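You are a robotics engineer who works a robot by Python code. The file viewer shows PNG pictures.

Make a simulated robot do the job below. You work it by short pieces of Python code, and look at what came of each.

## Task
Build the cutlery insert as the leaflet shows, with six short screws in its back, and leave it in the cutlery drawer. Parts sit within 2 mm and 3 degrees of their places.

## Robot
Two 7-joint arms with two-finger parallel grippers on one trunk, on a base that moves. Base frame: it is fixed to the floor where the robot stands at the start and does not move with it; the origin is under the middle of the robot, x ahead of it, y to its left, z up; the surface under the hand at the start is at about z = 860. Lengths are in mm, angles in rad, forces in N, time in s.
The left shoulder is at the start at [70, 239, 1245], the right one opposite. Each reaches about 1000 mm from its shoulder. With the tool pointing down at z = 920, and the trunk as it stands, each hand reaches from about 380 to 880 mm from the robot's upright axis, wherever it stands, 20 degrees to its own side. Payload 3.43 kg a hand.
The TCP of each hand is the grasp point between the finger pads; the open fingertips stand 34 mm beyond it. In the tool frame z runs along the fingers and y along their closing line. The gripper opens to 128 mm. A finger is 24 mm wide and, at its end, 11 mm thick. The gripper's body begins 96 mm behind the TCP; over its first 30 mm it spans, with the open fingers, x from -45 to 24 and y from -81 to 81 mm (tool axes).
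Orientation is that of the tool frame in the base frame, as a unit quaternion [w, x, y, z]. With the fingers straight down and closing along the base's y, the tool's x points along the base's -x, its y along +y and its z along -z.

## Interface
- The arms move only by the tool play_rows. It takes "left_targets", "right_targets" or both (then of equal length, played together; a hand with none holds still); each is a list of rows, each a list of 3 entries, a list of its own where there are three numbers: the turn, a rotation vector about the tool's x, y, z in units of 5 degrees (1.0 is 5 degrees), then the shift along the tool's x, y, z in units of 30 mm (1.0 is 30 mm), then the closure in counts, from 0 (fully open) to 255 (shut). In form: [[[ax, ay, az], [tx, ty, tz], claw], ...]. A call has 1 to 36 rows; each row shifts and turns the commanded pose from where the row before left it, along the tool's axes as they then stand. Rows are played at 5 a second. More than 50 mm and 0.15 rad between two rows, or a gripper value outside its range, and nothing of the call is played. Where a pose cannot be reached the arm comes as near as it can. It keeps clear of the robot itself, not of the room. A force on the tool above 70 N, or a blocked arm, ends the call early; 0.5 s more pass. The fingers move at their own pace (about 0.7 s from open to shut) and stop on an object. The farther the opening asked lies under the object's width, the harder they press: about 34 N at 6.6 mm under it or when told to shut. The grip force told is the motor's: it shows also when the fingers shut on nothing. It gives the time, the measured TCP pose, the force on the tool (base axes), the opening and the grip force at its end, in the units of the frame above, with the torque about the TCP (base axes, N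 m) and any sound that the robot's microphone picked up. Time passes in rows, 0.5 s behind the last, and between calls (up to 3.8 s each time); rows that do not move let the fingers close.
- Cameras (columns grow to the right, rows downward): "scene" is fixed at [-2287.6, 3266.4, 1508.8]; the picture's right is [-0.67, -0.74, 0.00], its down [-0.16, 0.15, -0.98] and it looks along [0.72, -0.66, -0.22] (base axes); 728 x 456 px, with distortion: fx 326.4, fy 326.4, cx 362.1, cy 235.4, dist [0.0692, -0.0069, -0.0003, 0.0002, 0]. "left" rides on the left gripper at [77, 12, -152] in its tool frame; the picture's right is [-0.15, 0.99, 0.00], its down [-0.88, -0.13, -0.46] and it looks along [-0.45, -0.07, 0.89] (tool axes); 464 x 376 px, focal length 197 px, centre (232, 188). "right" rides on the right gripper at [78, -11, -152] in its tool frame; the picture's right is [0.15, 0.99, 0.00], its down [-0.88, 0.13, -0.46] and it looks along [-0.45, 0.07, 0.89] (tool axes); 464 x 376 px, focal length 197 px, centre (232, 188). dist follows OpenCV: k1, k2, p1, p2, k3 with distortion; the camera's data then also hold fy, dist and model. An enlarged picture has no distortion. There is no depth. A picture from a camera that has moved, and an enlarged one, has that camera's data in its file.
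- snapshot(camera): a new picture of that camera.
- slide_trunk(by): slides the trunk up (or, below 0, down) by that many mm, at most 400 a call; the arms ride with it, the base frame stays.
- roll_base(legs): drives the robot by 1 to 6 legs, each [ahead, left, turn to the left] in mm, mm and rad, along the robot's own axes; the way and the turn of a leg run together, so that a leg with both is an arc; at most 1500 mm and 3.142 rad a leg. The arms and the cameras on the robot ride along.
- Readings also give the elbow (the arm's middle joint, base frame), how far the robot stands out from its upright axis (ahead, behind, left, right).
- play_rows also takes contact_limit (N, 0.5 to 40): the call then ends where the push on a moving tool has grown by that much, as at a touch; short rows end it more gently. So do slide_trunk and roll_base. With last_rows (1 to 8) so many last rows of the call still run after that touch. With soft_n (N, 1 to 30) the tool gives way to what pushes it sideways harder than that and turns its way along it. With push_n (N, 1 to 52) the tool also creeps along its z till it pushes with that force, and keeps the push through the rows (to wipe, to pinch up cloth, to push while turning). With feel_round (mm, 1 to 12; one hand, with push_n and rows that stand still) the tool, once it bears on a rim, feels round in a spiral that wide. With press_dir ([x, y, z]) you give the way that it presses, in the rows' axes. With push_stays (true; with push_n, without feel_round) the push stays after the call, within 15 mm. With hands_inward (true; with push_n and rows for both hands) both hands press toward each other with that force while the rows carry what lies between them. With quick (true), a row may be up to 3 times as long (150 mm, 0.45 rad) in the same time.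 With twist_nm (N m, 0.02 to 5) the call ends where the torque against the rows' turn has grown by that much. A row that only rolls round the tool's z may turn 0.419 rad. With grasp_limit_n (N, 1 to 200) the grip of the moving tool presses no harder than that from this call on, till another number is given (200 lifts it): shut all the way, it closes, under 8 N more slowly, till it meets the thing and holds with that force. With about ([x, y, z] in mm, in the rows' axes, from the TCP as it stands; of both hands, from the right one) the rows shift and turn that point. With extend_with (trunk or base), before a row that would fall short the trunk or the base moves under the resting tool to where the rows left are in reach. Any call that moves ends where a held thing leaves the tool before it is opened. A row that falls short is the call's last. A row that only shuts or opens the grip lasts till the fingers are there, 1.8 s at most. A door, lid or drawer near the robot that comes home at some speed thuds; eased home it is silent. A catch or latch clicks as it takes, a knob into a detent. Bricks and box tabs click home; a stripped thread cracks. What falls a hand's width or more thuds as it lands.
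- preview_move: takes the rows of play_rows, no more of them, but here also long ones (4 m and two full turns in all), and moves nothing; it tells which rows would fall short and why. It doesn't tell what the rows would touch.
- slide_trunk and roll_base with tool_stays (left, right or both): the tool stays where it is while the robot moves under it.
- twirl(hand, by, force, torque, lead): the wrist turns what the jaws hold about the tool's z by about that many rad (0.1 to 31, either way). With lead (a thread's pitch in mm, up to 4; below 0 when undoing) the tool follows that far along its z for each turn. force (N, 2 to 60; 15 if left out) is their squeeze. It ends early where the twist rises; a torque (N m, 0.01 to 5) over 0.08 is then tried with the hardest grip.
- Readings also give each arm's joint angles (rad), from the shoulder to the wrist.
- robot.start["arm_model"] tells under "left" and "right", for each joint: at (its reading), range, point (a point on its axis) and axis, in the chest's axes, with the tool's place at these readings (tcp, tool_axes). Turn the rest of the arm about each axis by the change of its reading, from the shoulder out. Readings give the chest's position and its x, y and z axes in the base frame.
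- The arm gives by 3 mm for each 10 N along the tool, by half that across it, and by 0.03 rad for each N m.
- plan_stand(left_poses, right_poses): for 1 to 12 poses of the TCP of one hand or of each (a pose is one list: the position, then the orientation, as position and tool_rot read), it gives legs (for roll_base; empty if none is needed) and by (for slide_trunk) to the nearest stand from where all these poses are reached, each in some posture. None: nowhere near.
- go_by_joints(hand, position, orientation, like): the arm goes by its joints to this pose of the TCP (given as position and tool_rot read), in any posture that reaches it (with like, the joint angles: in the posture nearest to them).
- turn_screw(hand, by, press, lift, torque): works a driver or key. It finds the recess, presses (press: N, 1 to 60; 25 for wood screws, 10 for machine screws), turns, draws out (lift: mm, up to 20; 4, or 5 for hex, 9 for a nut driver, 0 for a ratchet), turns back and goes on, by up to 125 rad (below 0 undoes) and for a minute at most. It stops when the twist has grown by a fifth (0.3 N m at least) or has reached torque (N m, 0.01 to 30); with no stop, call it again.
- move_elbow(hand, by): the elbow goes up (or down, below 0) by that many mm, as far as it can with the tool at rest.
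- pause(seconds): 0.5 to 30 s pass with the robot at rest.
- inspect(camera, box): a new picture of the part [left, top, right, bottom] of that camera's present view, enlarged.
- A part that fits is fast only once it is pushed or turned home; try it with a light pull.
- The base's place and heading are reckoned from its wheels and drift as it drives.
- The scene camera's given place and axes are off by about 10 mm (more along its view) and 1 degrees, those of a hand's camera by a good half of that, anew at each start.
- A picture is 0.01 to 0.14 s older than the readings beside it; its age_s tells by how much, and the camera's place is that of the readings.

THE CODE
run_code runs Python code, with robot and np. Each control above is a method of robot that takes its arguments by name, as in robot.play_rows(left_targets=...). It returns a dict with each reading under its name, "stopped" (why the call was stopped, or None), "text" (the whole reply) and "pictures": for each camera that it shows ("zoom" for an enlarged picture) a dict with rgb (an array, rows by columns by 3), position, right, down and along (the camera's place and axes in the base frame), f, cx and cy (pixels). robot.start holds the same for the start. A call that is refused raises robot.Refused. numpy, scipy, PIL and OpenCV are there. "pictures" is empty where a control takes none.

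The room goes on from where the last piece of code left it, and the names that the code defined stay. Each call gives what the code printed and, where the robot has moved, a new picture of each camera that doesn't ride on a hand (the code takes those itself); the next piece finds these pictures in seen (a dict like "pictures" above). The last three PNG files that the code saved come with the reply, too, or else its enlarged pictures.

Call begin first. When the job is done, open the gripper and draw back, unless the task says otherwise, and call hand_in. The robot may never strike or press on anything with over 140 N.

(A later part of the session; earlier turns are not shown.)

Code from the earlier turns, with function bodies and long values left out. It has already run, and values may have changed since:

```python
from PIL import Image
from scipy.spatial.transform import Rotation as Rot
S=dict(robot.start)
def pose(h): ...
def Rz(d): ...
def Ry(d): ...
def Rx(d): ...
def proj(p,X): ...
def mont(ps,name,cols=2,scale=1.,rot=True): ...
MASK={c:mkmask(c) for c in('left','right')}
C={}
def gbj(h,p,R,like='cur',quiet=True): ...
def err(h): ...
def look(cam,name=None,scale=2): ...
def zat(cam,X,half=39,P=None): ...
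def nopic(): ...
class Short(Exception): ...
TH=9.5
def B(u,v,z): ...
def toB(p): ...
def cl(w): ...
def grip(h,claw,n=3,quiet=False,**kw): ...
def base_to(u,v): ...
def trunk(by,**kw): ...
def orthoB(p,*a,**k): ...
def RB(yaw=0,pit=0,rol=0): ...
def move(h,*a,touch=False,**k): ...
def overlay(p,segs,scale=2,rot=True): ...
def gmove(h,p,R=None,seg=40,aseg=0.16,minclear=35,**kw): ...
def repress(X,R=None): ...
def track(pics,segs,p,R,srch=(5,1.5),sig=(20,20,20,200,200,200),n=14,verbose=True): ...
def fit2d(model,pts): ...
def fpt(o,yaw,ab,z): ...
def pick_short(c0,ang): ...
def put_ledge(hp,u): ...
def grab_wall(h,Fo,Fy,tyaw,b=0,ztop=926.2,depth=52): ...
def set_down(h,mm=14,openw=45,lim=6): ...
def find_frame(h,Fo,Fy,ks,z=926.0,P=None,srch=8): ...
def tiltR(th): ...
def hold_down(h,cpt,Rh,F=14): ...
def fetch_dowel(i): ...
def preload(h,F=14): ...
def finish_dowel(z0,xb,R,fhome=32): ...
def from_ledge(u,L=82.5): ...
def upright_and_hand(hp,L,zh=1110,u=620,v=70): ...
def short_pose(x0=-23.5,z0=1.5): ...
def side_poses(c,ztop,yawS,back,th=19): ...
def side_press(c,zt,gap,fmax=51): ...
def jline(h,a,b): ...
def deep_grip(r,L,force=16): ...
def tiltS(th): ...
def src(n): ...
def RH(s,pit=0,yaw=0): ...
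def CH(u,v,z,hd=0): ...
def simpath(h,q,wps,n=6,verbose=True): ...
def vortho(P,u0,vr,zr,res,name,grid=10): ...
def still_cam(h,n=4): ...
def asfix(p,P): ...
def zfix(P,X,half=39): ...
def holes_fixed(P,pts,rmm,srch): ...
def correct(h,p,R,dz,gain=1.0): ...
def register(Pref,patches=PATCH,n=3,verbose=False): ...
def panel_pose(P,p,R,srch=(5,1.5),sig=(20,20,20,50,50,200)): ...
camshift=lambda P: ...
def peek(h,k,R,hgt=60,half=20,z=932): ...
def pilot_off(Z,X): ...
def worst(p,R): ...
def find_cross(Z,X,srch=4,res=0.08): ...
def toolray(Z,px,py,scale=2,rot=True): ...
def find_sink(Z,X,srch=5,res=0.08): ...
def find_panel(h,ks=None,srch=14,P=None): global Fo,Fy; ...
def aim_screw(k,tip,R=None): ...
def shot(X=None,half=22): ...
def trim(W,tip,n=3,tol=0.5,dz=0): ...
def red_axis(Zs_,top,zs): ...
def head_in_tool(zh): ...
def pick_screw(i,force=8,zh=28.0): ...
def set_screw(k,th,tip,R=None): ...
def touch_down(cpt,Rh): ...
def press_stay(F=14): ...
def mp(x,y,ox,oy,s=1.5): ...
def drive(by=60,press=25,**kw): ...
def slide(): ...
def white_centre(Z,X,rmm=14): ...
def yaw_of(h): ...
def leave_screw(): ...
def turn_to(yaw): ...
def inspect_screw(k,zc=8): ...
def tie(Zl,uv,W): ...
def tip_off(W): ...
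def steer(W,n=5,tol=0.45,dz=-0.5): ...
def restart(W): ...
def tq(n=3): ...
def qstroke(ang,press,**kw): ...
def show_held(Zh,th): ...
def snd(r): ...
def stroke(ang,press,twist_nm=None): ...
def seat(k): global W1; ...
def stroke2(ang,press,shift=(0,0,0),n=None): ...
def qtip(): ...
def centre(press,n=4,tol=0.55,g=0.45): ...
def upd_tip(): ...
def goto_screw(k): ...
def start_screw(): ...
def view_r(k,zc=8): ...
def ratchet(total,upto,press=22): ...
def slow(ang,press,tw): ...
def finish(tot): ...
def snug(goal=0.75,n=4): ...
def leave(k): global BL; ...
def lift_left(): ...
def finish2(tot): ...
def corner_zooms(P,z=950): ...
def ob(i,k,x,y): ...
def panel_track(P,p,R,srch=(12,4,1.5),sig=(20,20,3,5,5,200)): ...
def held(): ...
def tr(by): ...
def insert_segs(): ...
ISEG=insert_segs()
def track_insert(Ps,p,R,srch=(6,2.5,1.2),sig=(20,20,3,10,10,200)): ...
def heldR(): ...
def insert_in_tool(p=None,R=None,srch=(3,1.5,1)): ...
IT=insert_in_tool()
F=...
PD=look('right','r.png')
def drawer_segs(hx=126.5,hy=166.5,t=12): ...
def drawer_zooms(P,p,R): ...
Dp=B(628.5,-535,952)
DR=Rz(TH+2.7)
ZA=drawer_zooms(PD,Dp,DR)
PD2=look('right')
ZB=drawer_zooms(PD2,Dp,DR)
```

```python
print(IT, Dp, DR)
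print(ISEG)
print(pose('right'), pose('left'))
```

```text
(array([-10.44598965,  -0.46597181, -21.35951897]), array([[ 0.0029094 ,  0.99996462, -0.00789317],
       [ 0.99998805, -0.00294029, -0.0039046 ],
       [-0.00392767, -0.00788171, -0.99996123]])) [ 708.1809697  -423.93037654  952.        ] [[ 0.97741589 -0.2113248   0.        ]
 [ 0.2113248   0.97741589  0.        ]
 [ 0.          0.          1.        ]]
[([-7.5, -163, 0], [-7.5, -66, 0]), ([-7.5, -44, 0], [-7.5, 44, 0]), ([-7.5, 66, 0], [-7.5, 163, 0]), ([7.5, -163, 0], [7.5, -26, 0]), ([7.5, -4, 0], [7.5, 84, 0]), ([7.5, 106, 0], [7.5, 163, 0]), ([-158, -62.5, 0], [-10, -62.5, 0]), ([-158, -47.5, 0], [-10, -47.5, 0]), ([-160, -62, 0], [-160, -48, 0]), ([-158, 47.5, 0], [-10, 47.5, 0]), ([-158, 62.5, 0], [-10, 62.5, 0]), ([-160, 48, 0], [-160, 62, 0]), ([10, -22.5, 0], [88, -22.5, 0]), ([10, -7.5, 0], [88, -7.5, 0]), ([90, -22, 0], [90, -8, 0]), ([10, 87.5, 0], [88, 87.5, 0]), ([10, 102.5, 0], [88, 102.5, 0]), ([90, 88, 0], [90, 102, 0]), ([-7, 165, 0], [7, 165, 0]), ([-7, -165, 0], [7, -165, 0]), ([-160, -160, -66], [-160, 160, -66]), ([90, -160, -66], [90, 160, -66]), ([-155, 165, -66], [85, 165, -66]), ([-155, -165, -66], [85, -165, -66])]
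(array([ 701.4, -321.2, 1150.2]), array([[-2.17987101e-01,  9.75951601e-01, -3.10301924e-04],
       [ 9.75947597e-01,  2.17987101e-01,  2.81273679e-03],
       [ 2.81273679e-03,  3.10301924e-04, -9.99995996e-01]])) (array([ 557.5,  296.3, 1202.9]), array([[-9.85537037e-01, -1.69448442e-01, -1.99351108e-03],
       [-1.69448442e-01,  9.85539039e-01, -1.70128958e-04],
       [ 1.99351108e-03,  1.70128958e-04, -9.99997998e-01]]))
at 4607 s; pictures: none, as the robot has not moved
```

```python
P=look('right','r.png'); PL=look('left','l.png')
r=robot.inspect(camera='scene',box=[380,150,560,270]); Image.fromarray(r['pictures']['zoom']['rgb']).save('s.png')
```

```text
at 4607 s; pictures: r.png, l.png, s.png
```

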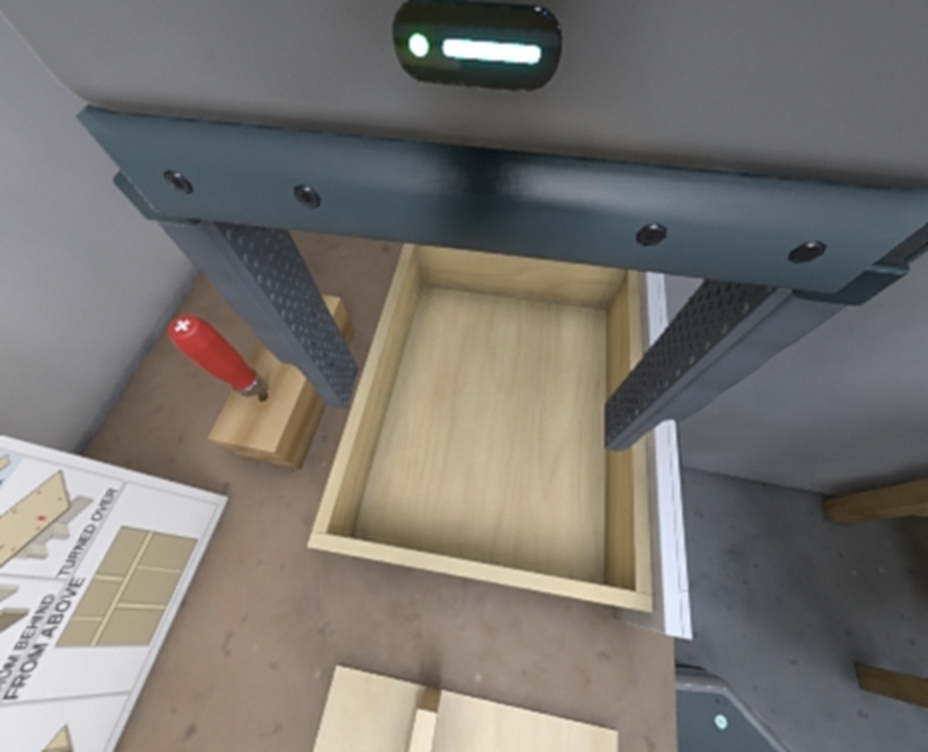

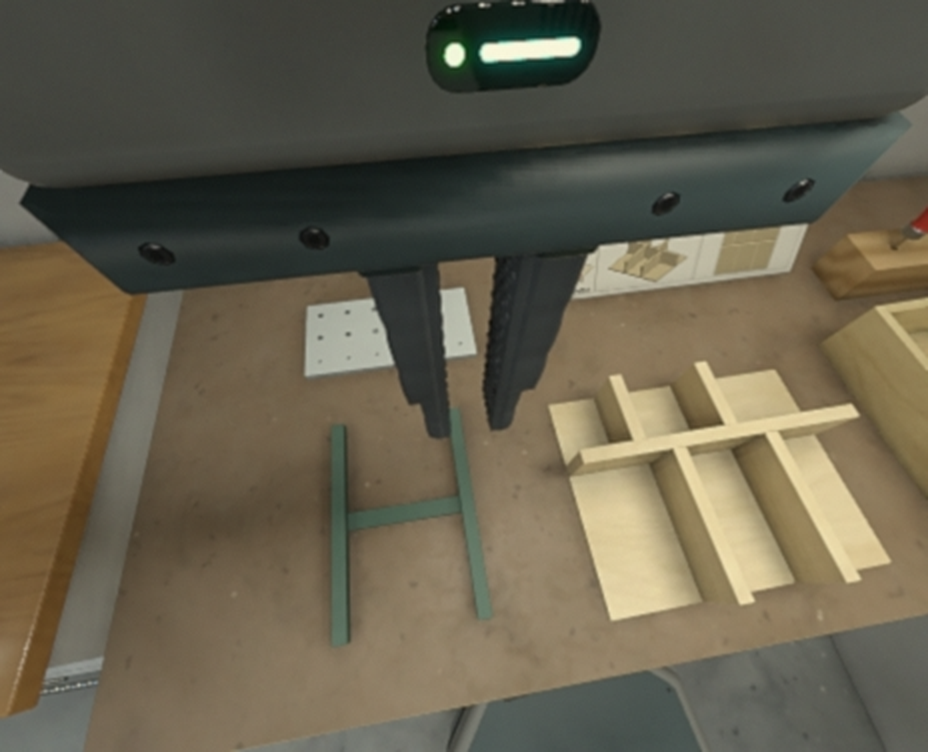

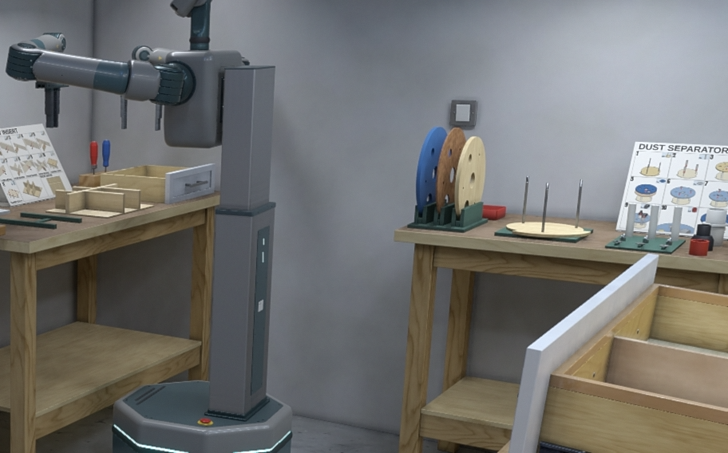

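```python
P1=look('right'); Z1=drawer_zooms(P1,Dp,DR)
d1=track(Z1,drawer_segs(),Dp,DR,srch=(5,2.5,1.2),sig=(10,10,3,10,10,50))
def showD(d): print('drawer',toB(d[0]).round(2),'yaw %.2f'%(np.degrees(np.arctan2(d[1][1,0],d[1][0,0]))-TH),'tilt',np.degrees(d[1][:2,2]).round(2))
showD(d1)
gmove('right',B(663.4,-523,1100),RB(-87.25),claw=cl(38))
P2=look('right'); Z2=drawer_zooms(P2,*d1)
d2=track(Z2,drawer_segs(),*d1,srch=(4,2.5,1.2),sig=(10,10,3,10,10,50)); showD(d2)
move('right',B(663.4,-523,1010),RB(-87.25))
P3=look('right'); Z3=drawer_zooms(P3,*d1)
d3=track(Z3,drawer_segs(),*d1,srch=(4,2.5,1.2),sig=(10,10,3,10,10,50)); showD(d3)
def wsegs(segs,p,R): return [[p+R@np.array(s[0],float),p+R@np.array(s[1],float)] for s in segs]
mont([overlay(P2,wsegs(drawer_segs(),*d2)),overlay(P3,wsegs(drawer_segs(),*d3))],'m.png')
print(toB(S['right_elbow']))
```

```text
track shift [ 1.25  0.61 -1.7 ] turn deg [0.36 0.4  0.16] inl [0, 10, 4, 0, 14, 15, 10] of 55 mad 0.11
drawer [ 629.72 -534.34  950.3 ] yaw 2.86 tilt [ 0.47 -0.27]
right clear (105, 'wallR') elbow [ 341. -631. 1318.]
 track shift [-0.46  0.45  1.84] turn deg [-0.41 -0.26 -0.03] inl [3, 6, 9, 9, 2, 3, 6] of 40 mad 0.08
drawer [ 629.25 -533.92  952.14] yaw 2.83 tilt [0.13 0.08]
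 track shift [0.32 0.05 1.31] turn deg [-0.17  0.01 -0.04] inl [3, 3, 0, 0, 0, 0, 3] of 9 mad 0.03
drawer [ 630.04 -534.28  951.61] yaw 2.83 tilt [ 0.44 -0.1 ]
[ 343.95080508 -632.34042547 1306.6       ]
at 4611 s; pictures: scene, m.png
```

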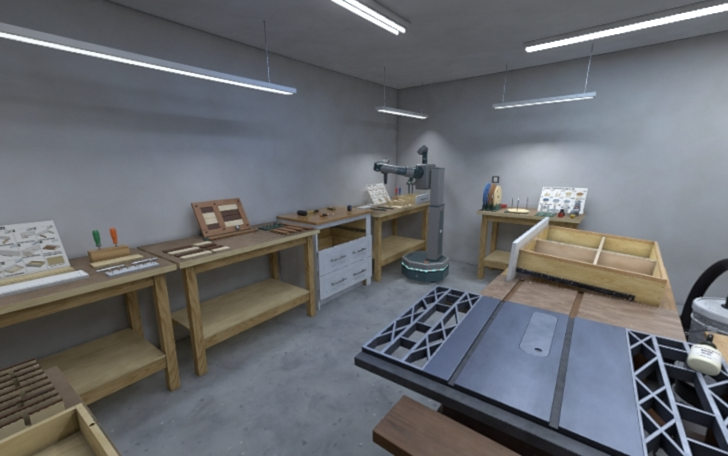

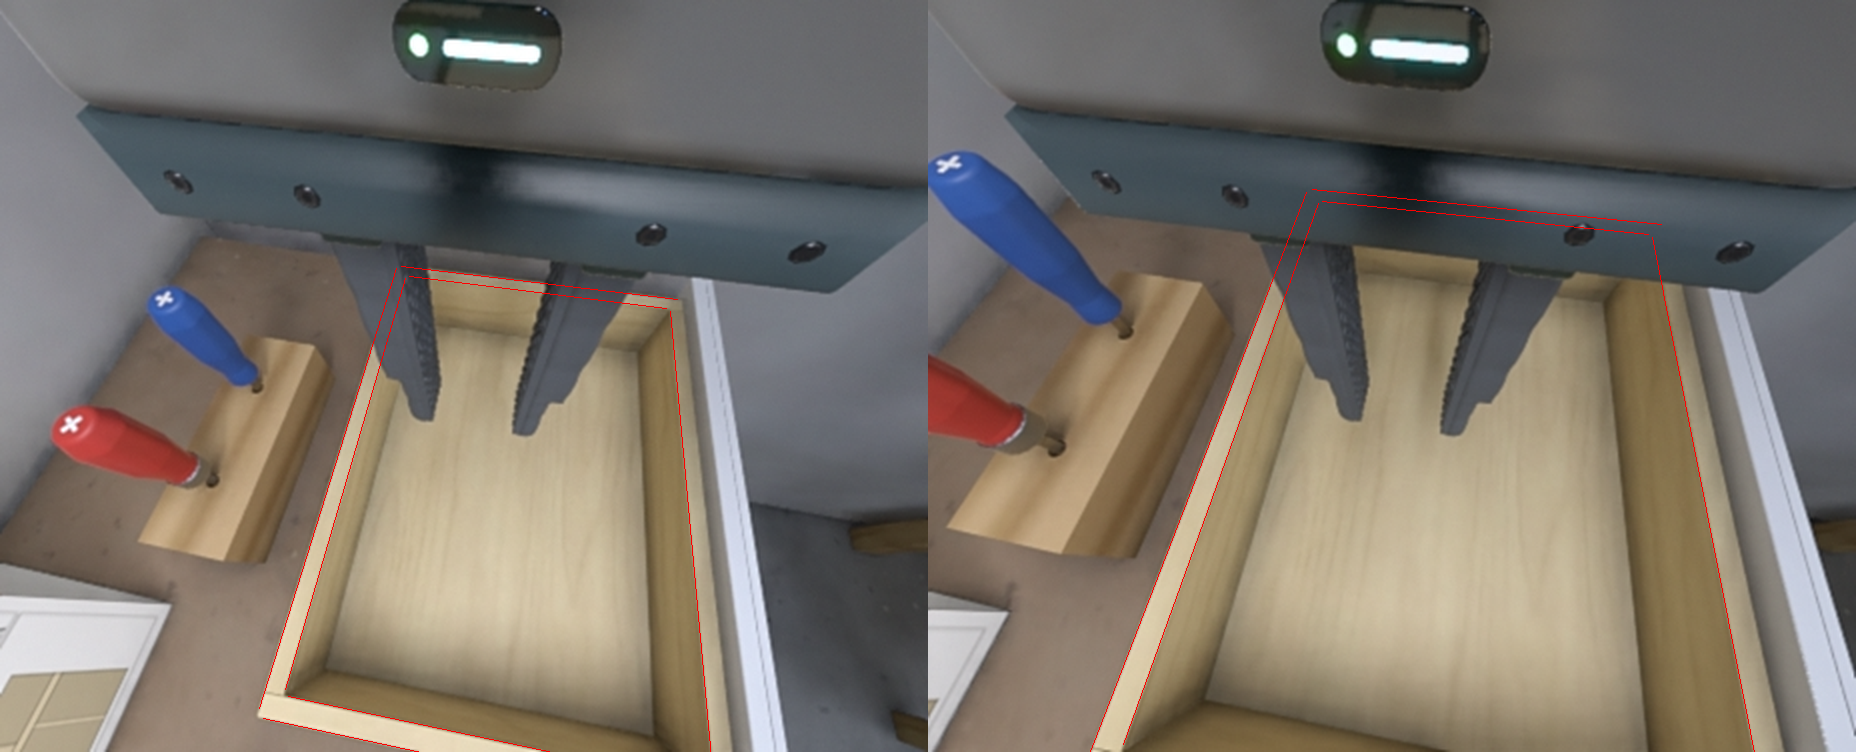

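```python
Dp=B(629.6,-534.1,951.7); DR=Rz(TH+2.83)
move('right',B(663.4,-523,1110),RB(-87.25))
gmove('right',B(630,-90,1080),RB(-88))
P=look('right')
Ip,IR=track_insert([P],B(630,-100,932),Rz(TH+2),srch=(8,4,2,1.2))
showD((Ip,IR))
PL=look('left')
mont([overlay(P,wsegs(ISEG,Ip,IR)),overlay(PL,wsegs(ISEG,Ip,IR))],'m.png')
```

```text
right clear (243, 'drawer') elbow [ 596. -425. 1291.]
 track shift [0.96 1.96 0.2 ] turn deg [-0.17  0.   -0.14] inl [29, 16, 13, 27, 19, 15, 1, 4, 0, 12, 7, 14, 14, 20, 14, 16, 23, 14, 14, 28, 7, 10, 14, 12] of 355 mad 0.07
drawer [630.89 -98.01 932.2 ] yaw 1.86 tilt [-0.03  0.17]
at 4624 s; pictures: scene, m.png
```

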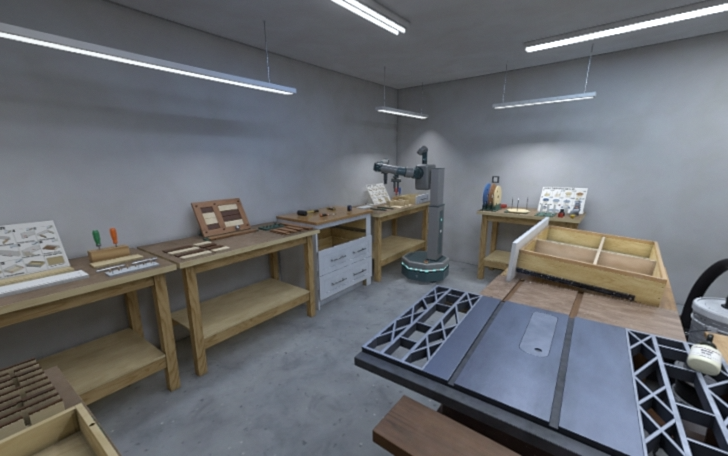

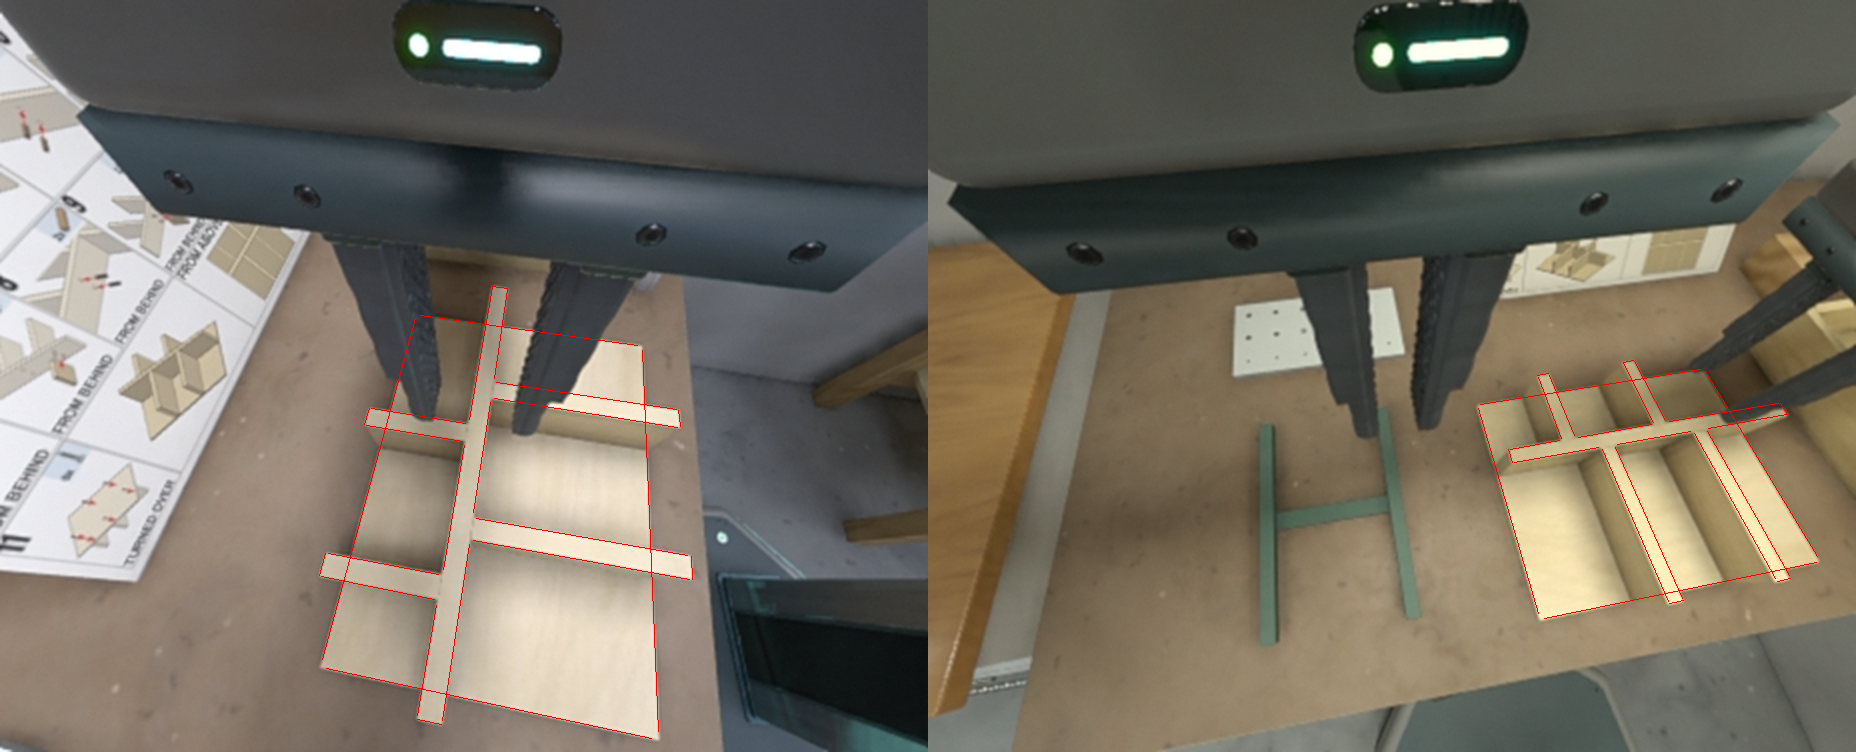

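```python
gp=Ip+IR@[0,10.5,0]; Rg=RB(1.86-90)
move('right',[gp[0],gp[1],975],Rg,hold=2)
print(err('right'))
P=look('right'); Ip,IR=track_insert([P],Ip,IR,srch=(3,1.5,1.2)); showD((Ip,IR))
print('TCP in insert',IR.T@(P['tp']-Ip))
gp=Ip+IR@[0,10.5,0]
move('right',[gp[0],gp[1],910],Rg,step=8,hold=2,contact_limit=6,quiet=False)
P=look('right','r.png'); Ip,IR=track_insert([P],Ip,IR,srch=(3,1.5,1.2)); showD((Ip,IR))
print('TCP in insert',IR.T@(P['tp']-Ip))
```

```text
(array([ 1.3, -1. , -2.5]), array([-2.,  1.,  7.]))
 track shift [-0.99 -0.88 -0.96] turn deg [ 0.26 -0.    0.03] inl [1, 11, 3, 5, 11, 0, 1, 2, 0, 7, 8, 14, 3, 2, 0, 8, 9, 14, 0, 0, 2, 3, 3, 0] of 110 mad 0.06
drawer [629.94 -98.93 931.25] yaw 1.89 tilt [ 0.02 -0.09]
TCP in insert [ 2.37156801 10.3502647  41.56187067]
[right t=4629] p=[636.9, 16.6, 908.8] err=[ 1.3 -0.1 -1.2] [-2.  1.  7.] F=[-0.23, -0.23, 0.01] T=[0.02, 0.0, 0.01] w=37.9 g=0.0
    stops so far: 1
 track shift [-0.11  1.14 -0.51] turn deg [ 0.02 -0.2   0.04] inl [0, 1, 2, 0, 2, 0, 0, 0, 0, 3, 3, 0, 0, 0, 0, 6, 7, 14, 0, 0, 0, 2, 0, 0] of 40 mad 0.07
drawer [629.78 -97.8  930.74] yaw 1.93 tilt [-0.17 -0.15]
TCP in insert [  1.26256613   8.422927   -21.89145775]
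at 4629 s; pictures: scene, r.png
```

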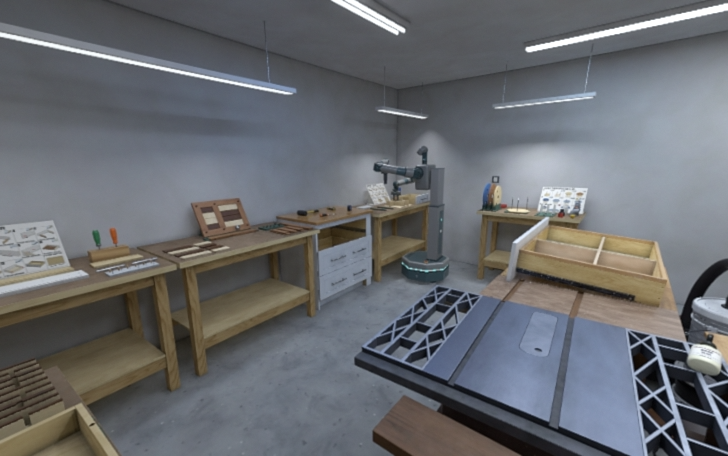

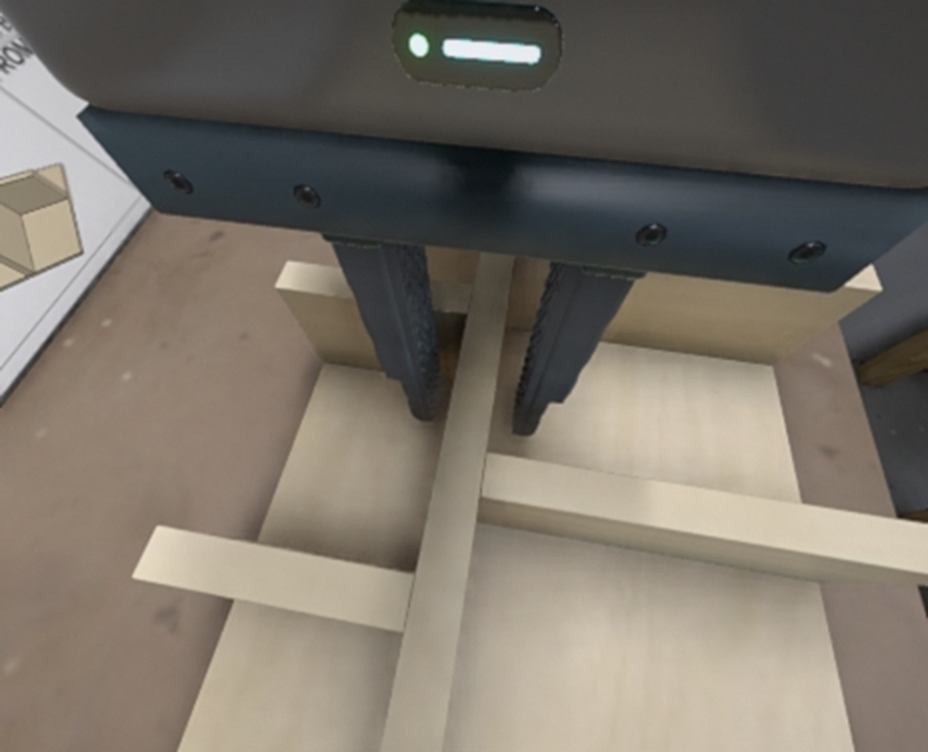

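```python
move('right',None,None,d=IR@[-1.2,0.8,0.5],hold=2)
grip('right',cl(22),2)
grip('right',255,4)
move('right',None,None,d=[0,0,25],step=4,hold=3,quiet=False)
IT=insert_in_tool(); print(IT[0].round(2),np.degrees(Rot.from_matrix(RB(-90).T@Rz(TH)@IT[1].T).as_rotvec()).round(2))
P=look('right','r.png')
```

```text
[right t=4630] p=[634.7, 15.7, 908.7] err=[ 0.5 -1.5 -1.8] [-0.  3. -3.] F=[0.05, 0.09, -0.17] T=[-0.03, -0.01, 0.01] w=22.1 g=0.1
    stops so far: 1
[right t=4632] p=[635.1, 15.6, 908.8] err=[ 0.9 -1.6 -1.7] [-0.  3. -3.] F=[0.35, 0.21, -0.11] T=[0.05, -0.03, 0.0] w=14.6 g=33.7
    stops so far: 1
[right t=4634] p=[635.8, 16.0, 933.6] err=[ 1.6 -1.2 -1.9] [ 0. -3. -1.] F=[-0.05, -0.24, -8.05] T=[0.09, -0.19, -0.02] w=14.6 g=34.3
    stops so far: 1
 track shift [-0.04  1.53 -0.22] turn deg [-0.05 -0.04 -0.02] inl [0, 1, 2, 0, 2, 0, 0, 0, 0, 3, 3, 0, 0, 0, 0, 6, 7, 14, 0, 0, 0, 2, 0, 0] of 40 mad 0.07
[ -8.91  -0.51 -21.15] [ 0.26 -0.41  0.15]
at 4634 s; pictures: scene, r.png
```

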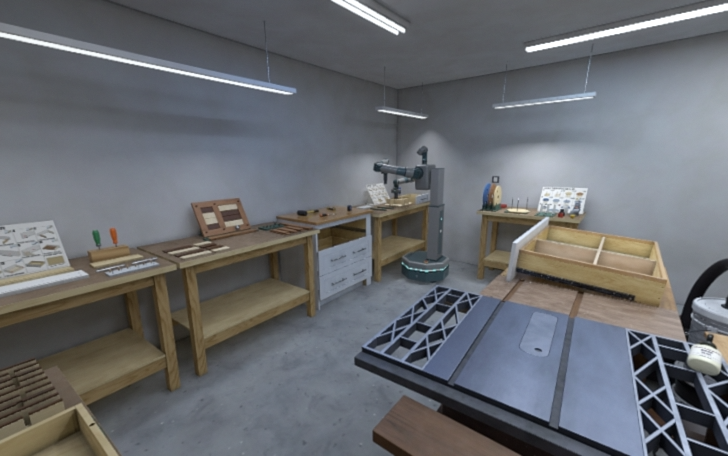

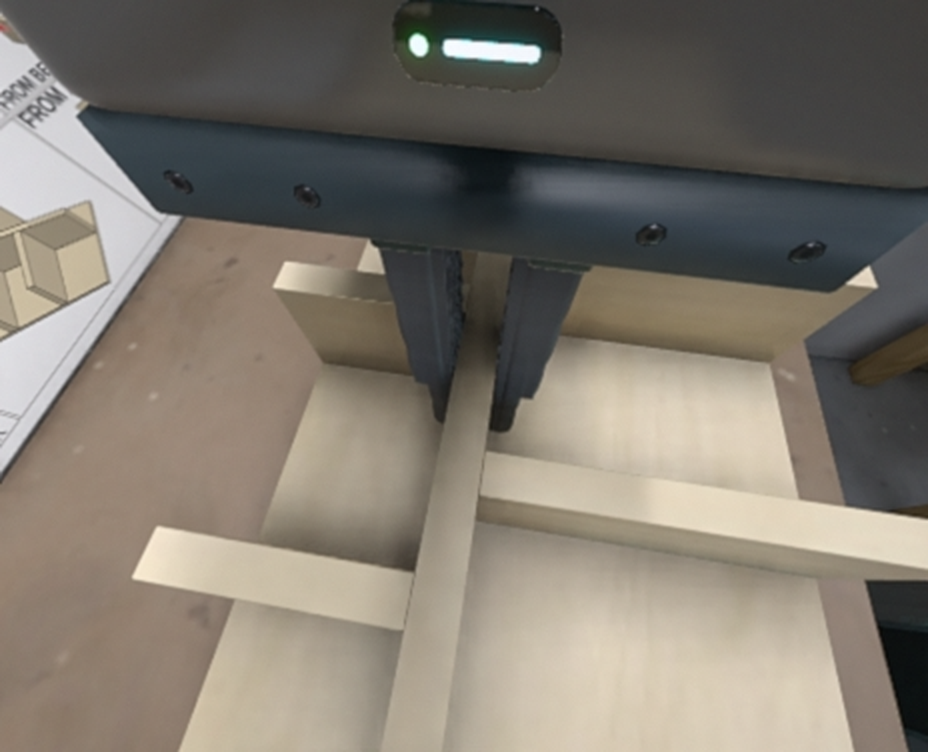

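```python
p=C['right'][0].copy()
move('right',[p[0],p[1],1050],None,step=12)
def tcp_for(zb,dx=0,dy=0,dyaw=0,tilt=np.eye(3)):
    # zb: height of the panel's bottom over the rim
    Rw=DR@Rz(dyaw)@tilt; cen=Dp+DR@[dx,dy,zb]
    o=cen-Rw@[-35,0,-72]
    tR=Rw@IT[1].T; return o-tR@IT[0],tR
p,R=tcp_for(45); print(toB(p))
gmove('right',p,R,step=15)
r=move('right',p,R,hold=3,quiet=False)
P=look('right','r.png')
IT2=insert_in_tool(); print(IT2[0].round(2))
```

```text
[ 664.55656266 -523.5983021  1047.48370434]
right clear (105, 'wallR') elbow [ 343. -635. 1309.]
[right t=4650] p=[740.3, -406.3, 1048.4] err=[-1.6  0.4  0.9] [ 3.  4. -3.] F=[-0.06, -0.19, -8.05] T=[0.08, -0.24, -0.02] w=14.6 g=34.5
    stops so far: 1
 track shift [ 0.05 -0.09 -3.53] turn deg [2.34 0.19 0.08] inl [0, 8, 2, 0, 4, 0, 0, 4, 0, 3, 3, 0, 0, 0, 0, 5, 7, 14, 0, 0, 0, 1, 0, 0] of 56 mad 0.11
[ -8.98  -0.44 -17.62]
at 4650 s; pictures: scene, r.png
```

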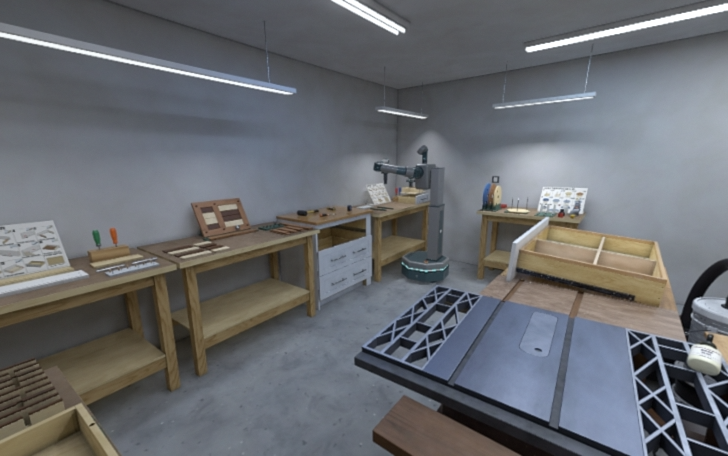

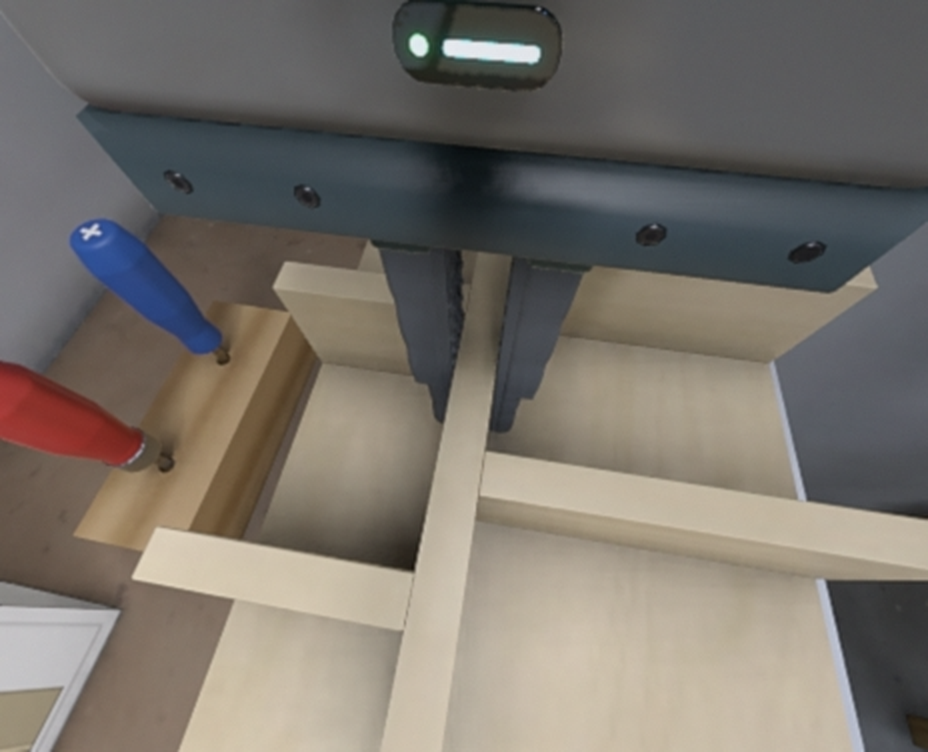

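```python
gmove('left',B(620,-100,1150),RB(-35))
gmove('left',B(620,-240,1090),RB(-70))
PL=look('left')
def ins_world():
    P=look('right'); return P['tp']+P['tR']@IT[0],P['tR']@IT[1]
Iw=ins_world()
overlay(PL,wsegs(ISEG,*Iw)+wsegs(drawer_segs(),Dp,DR)).save('m.png')
print(S['right_force'] if 'right_force' in S else [k for k in S])
```

```text
left clear (362, 'leaflet') elbow [ 577.  243. 1365.]
Traceback (most recent call last):
  File "code247", line 2, in <module>
    gmove('left',B(620,-240,1090),RB(-70))
    ~~~~~^^^^^^^^^^^^^^^^^^^^^^^^^^^^^^^^^
  File "code61", line 18, in gmove
    check(**{h+'_targets':pr})
    ~~~~~^^^^^^^^^^^^^^^^^^^^^
  File "code17", line 31, in check
    if 'every row is in reach' not in r['text']: raise Short(r['text'])
                                                 ^^^^^^^^^^^^^^^^^^^^^^
Short: left hand would fall short: row 6 (row 6: joint 2 at its end (1 is at the shoulder); short by 16.0 mm and 0.07 rad; no clear posture reaches the last pose from here; it does with the base -71.0 mm ahead and -71.0 to the left; it does with the tool turned by [-0.07, -0.244, 0.0] rad about the base axes; with extend_with the robot looks for a place from which the rows are in reach)
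at 4659 s; pictures: scene
```

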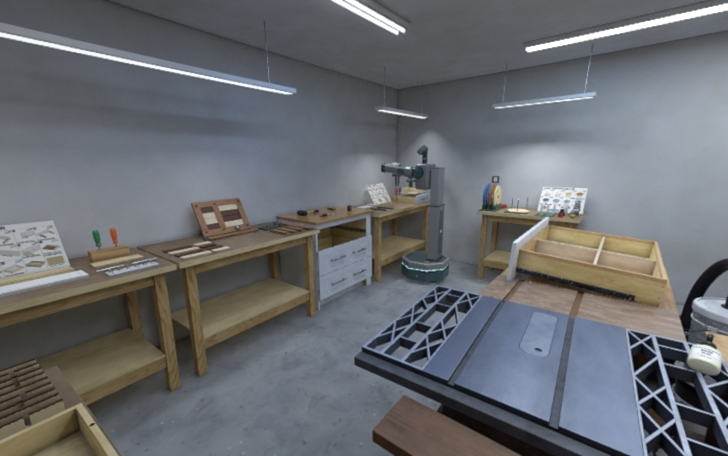

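```python
for tgt in [(620,-215,1080,-70),(620,-190,1080,-70),(620,-160,1080,-70)]:
    try:
        gmove('left',B(*tgt[:3]),RB(tgt[3])); print(tgt); break
    except Short as e: print(tgt,'short')
PL=look('left')
def ins_world():
    P=look('right'); return P['tp']+P['tR']@IT[0],P['tR']@IT[1]
Iw=ins_world()
overlay(PL,wsegs(ISEG,*Iw)+wsegs(drawer_segs(),Dp,DR)).save('m.png')
print([k for k in S])
```

```text
left clear (324, 'drawer') elbow [ 558.  120. 1321.]
(620, -215, 1080, -70)
['stopped', 'text', 't', 'left_position', 'left_tool_rot', 'left_force', 'left_wrist_torque', 'left_width', 'left_gripper_force', 'left_joint angles', 'left_elbow', 'right_position', 'right_tool_rot', 'right_force', 'right_wrist_torque', 'right_width', 'right_gripper_force', 'right_joint angles', 'right_elbow', 'trunk travel left (down, up)', 'robot x, y, heading', 'stands out', 'chest position', 'chest axes', 'pictures', 'arm_model', "right joints allow a turn about the tool's z of", "left joints allow a turn about the tool's z of", 'left_mean force', 'right_mean force', 'left hand out of reach, approached as far as the arm can', 'stopped in row 18 (right hand)', 'stopped in row 8 (left hand)', 'right hand out of reach, approached as far as the arm can', 'stopped in row 7 (right hand)', 'stopped in row 16 (right hand)', 'stopped in row 4 (right hand)', 'stopped in row 8 (right hand)', 'stopped in row 17 (left hand)', 'stopped in row 11 (left hand)', 'stopped in row 4 (left hand)', 'stopped in row 20 (left hand)', 'stopped in row 12 (left hand)', 'stopped in row 7 (left hand)', 'stopped in row 10 (left hand)', 'stopped in row 6 (left hand)', 'stopped in row 15 (left hand)', 'the right forearm leant on something, up to 41 N', 'stops so far', 'stopped in row 3 (right hand)', 'stopped in row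 15 (right hand)', 'stopped in row 13 (right hand)', 'stopped in row 12 (right hand)', 'stopped in row 13 (left hand)', 'the left tool went since the first touch', 'stopped in row 14 (left hand)', 'stopped in row 18 (left hand)', 'stopped in row 9 (left hand)', 'stopped in row 11 (right hand)', 'stopped in row 24 (left hand)', 'stopped in row 25 (left hand)', 'stopped in row 22 (left hand)', 'stopped in row 10 (right hand)', 'stopped in row 14 (right hand)', 'stopped in row 19 (right hand)', 'stopped in row 19 (left hand)', 'stopped in row 3 (left hand)', 'left_still pressing with', 'turned', 'stopped in row 5 (left hand)', 'stopped in row 2 (left hand)']
at 4664 s; pictures: scene, m.png
```

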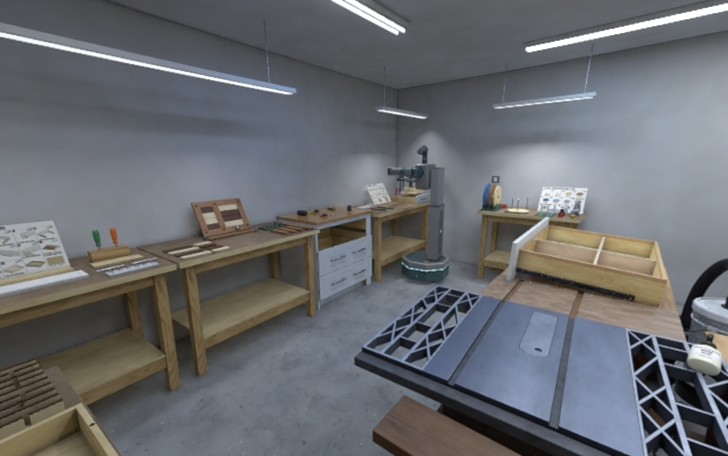

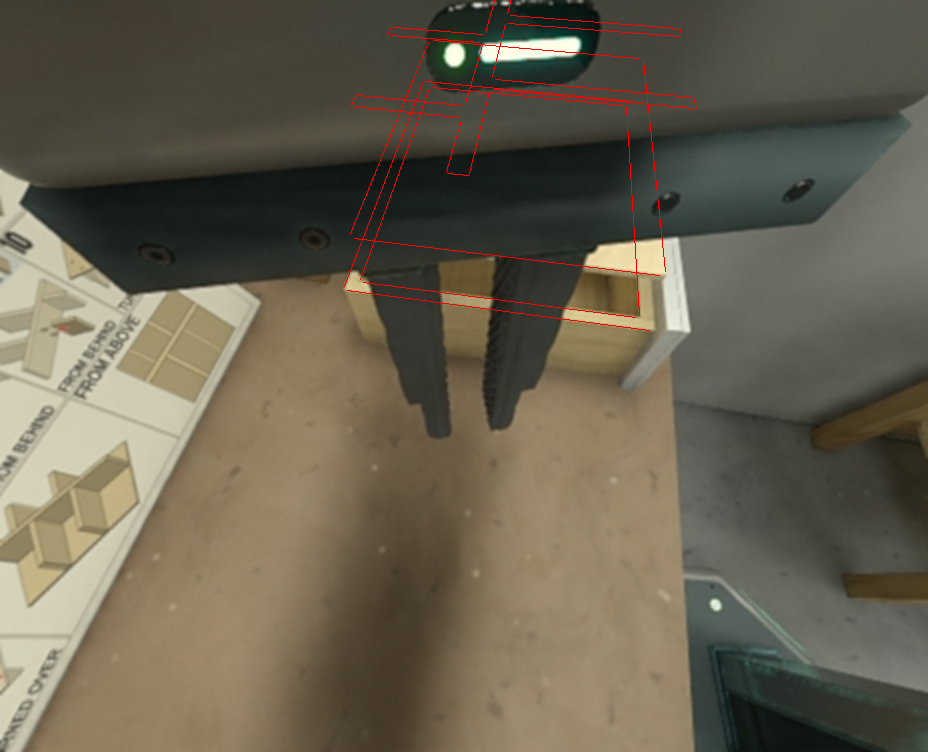

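```python
for tgt in [(620,-280,1100,-78,-22),(620,-260,1100,-70,-22),(620,-240,1090,-70,-22)]:
    try:
        gmove('left',B(*tgt[:3]),RB(tgt[3],tgt[4]),claw=0); print(tgt); break
    except Short as e: print(tgt,'short')
p,R=tcp_for(8)
move('right',p,R,step=5,hold=3,contact_limit=4,quiet=False)
PL=look('left'); PR=look('right')
Iw=ins_world()
mont([overlay(PL,wsegs(ISEG,*Iw)+wsegs(drawer_segs(),Dp,DR)),overlay(PR,wsegs(ISEG,*Iw)+wsegs(drawer_segs(),Dp,DR))],'m.png')
def rel(I,D):
    c=D[1].T@(I[0]+I[1]@[-35,0,-72]-D[0]); a=np.degrees(Rot.from_matrix(D[1].T@I[1]).as_rotvec())
    print('panel centre in drawer',c.round(2),'angles',a.round(2)); return c,a
rel(Iw,(Dp,DR))
```

```text
left clear (329, 'leaflet') elbow [ 562.  149. 1302.]
(620, -280, 1100, -78, -22)
[right t=4670] p=[741.0, -406.8, 1012.7] err=[-0.9 -0.1  2.2] [ 3.  4. -3.] F=[0.35, -0.41, -8.76] T=[0.1, -0.24, 0.01] w=14.6 g=34.0
    stops so far: 1
panel centre in drawer [-0.66 -0.02 10.04] angles [ 0.22  0.15 -0.24]
at 4670 s; pictures: scene, m.png
```

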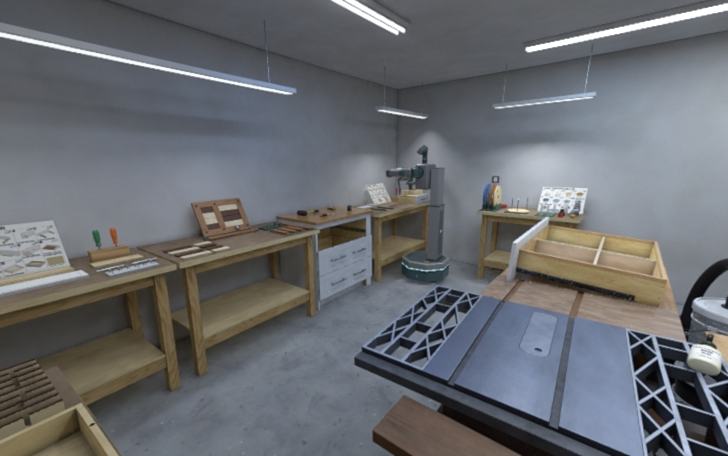

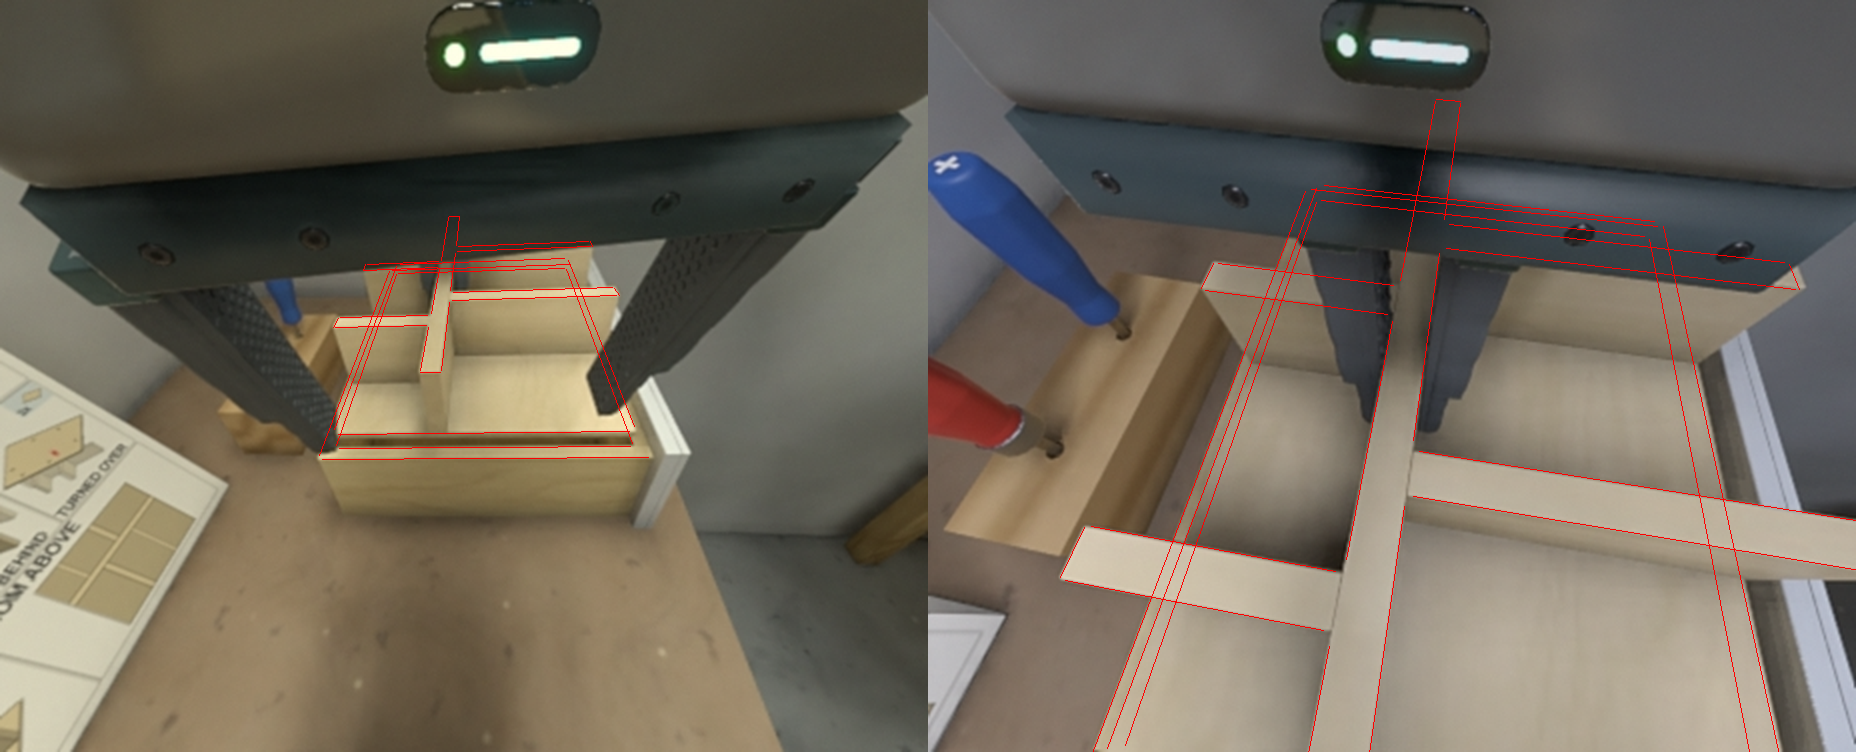

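```python
Zs=[zat('left',Dp+DR@[a,167,3],30,PL) for a in(110,0,-110)]
mont([Image.fromarray(z['rgb']).rotate(180) for z in Zs]+[overlay(z,wsegs(ISEG,*Iw)+wsegs(drawer_segs(),Dp,DR),scale=1) for z in Zs],'m.png',cols=3,scale=1.3)
print(Zs[0]['rgb'].shape)
```

```text
(376, 464, 3)
at 4670 s; pictures: m.png
```

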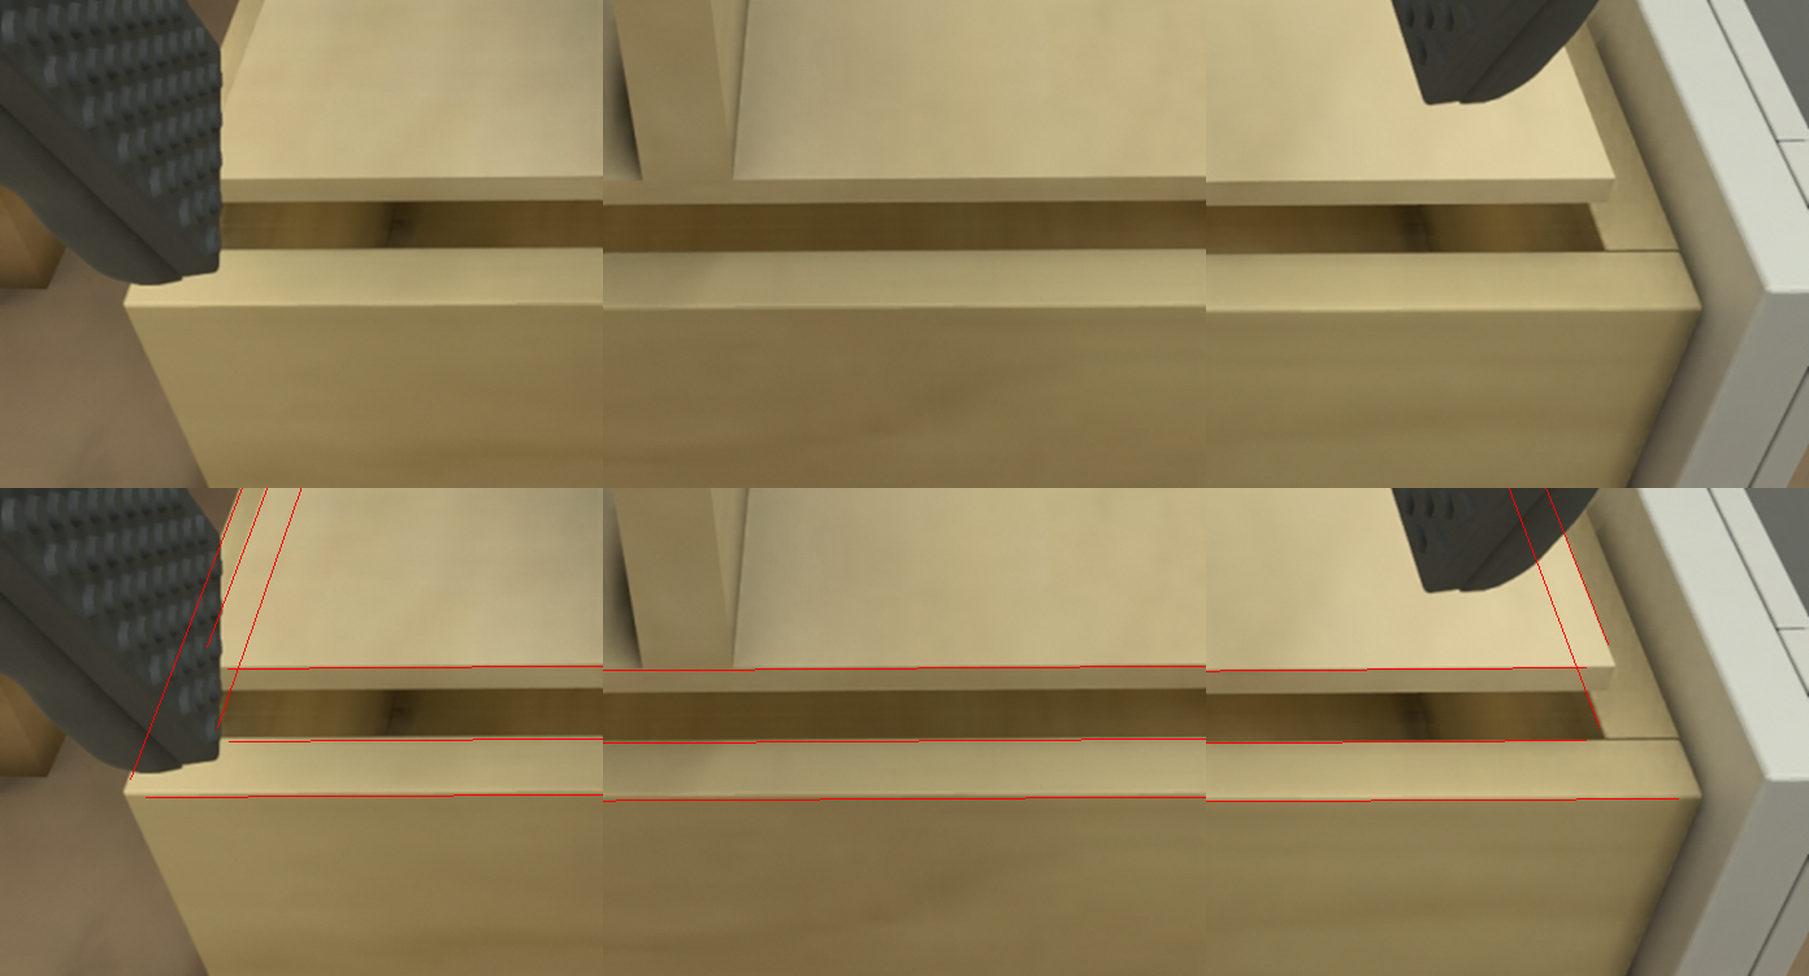

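```python
p,R=tcp_for(4,dx=0.7,dyaw=0.2,tilt=Rx(-0.15)@Ry(-0.1))
move('right',p,R,step=2,hold=3,contact_limit=4,quiet=False)
rel(ins_world(),(Dp,DR))
p,R=tcp_for(-10,dx=0.7,dyaw=0.2,tilt=Rx(-0.15)@Ry(-0.1))
r=move('right',p,R,step=1,hold=3,contact_limit=3.5,quiet=False,touch=True)
Iw=ins_world(); rel(Iw,(Dp,DR))
PL=look('left'); PR=look('right')
mont([PL,PR],'m.png',scale=2)
```

```text
[right t=4672] p=[741.7, -405.6, 1006.9] err=[-0.7  0.8  0.4] [2. 6. 2.] F=[0.14, 0.09, -8.23] T=[0.05, -0.23, 0.02] w=14.6 g=33.8
    stops so far: 1
panel centre in drawer [0.31 0.69 4.44] angles [-0.    0.27  0.26]
[right t=4675] p=[742.5, -406.7, 992.3] err=[ 0.1 -0.3 -0.2] [2. 6. 2.] F=[0.25, 0.21, -8.19] T=[0.07, -0.21, 0.0] w=14.6 g=33.8
    stops so far: 1
panel centre in drawer [  1.06  -0.59 -10.35] angles [0.05 0.19 0.25]
at 4675 s; pictures: scene, m.png
```

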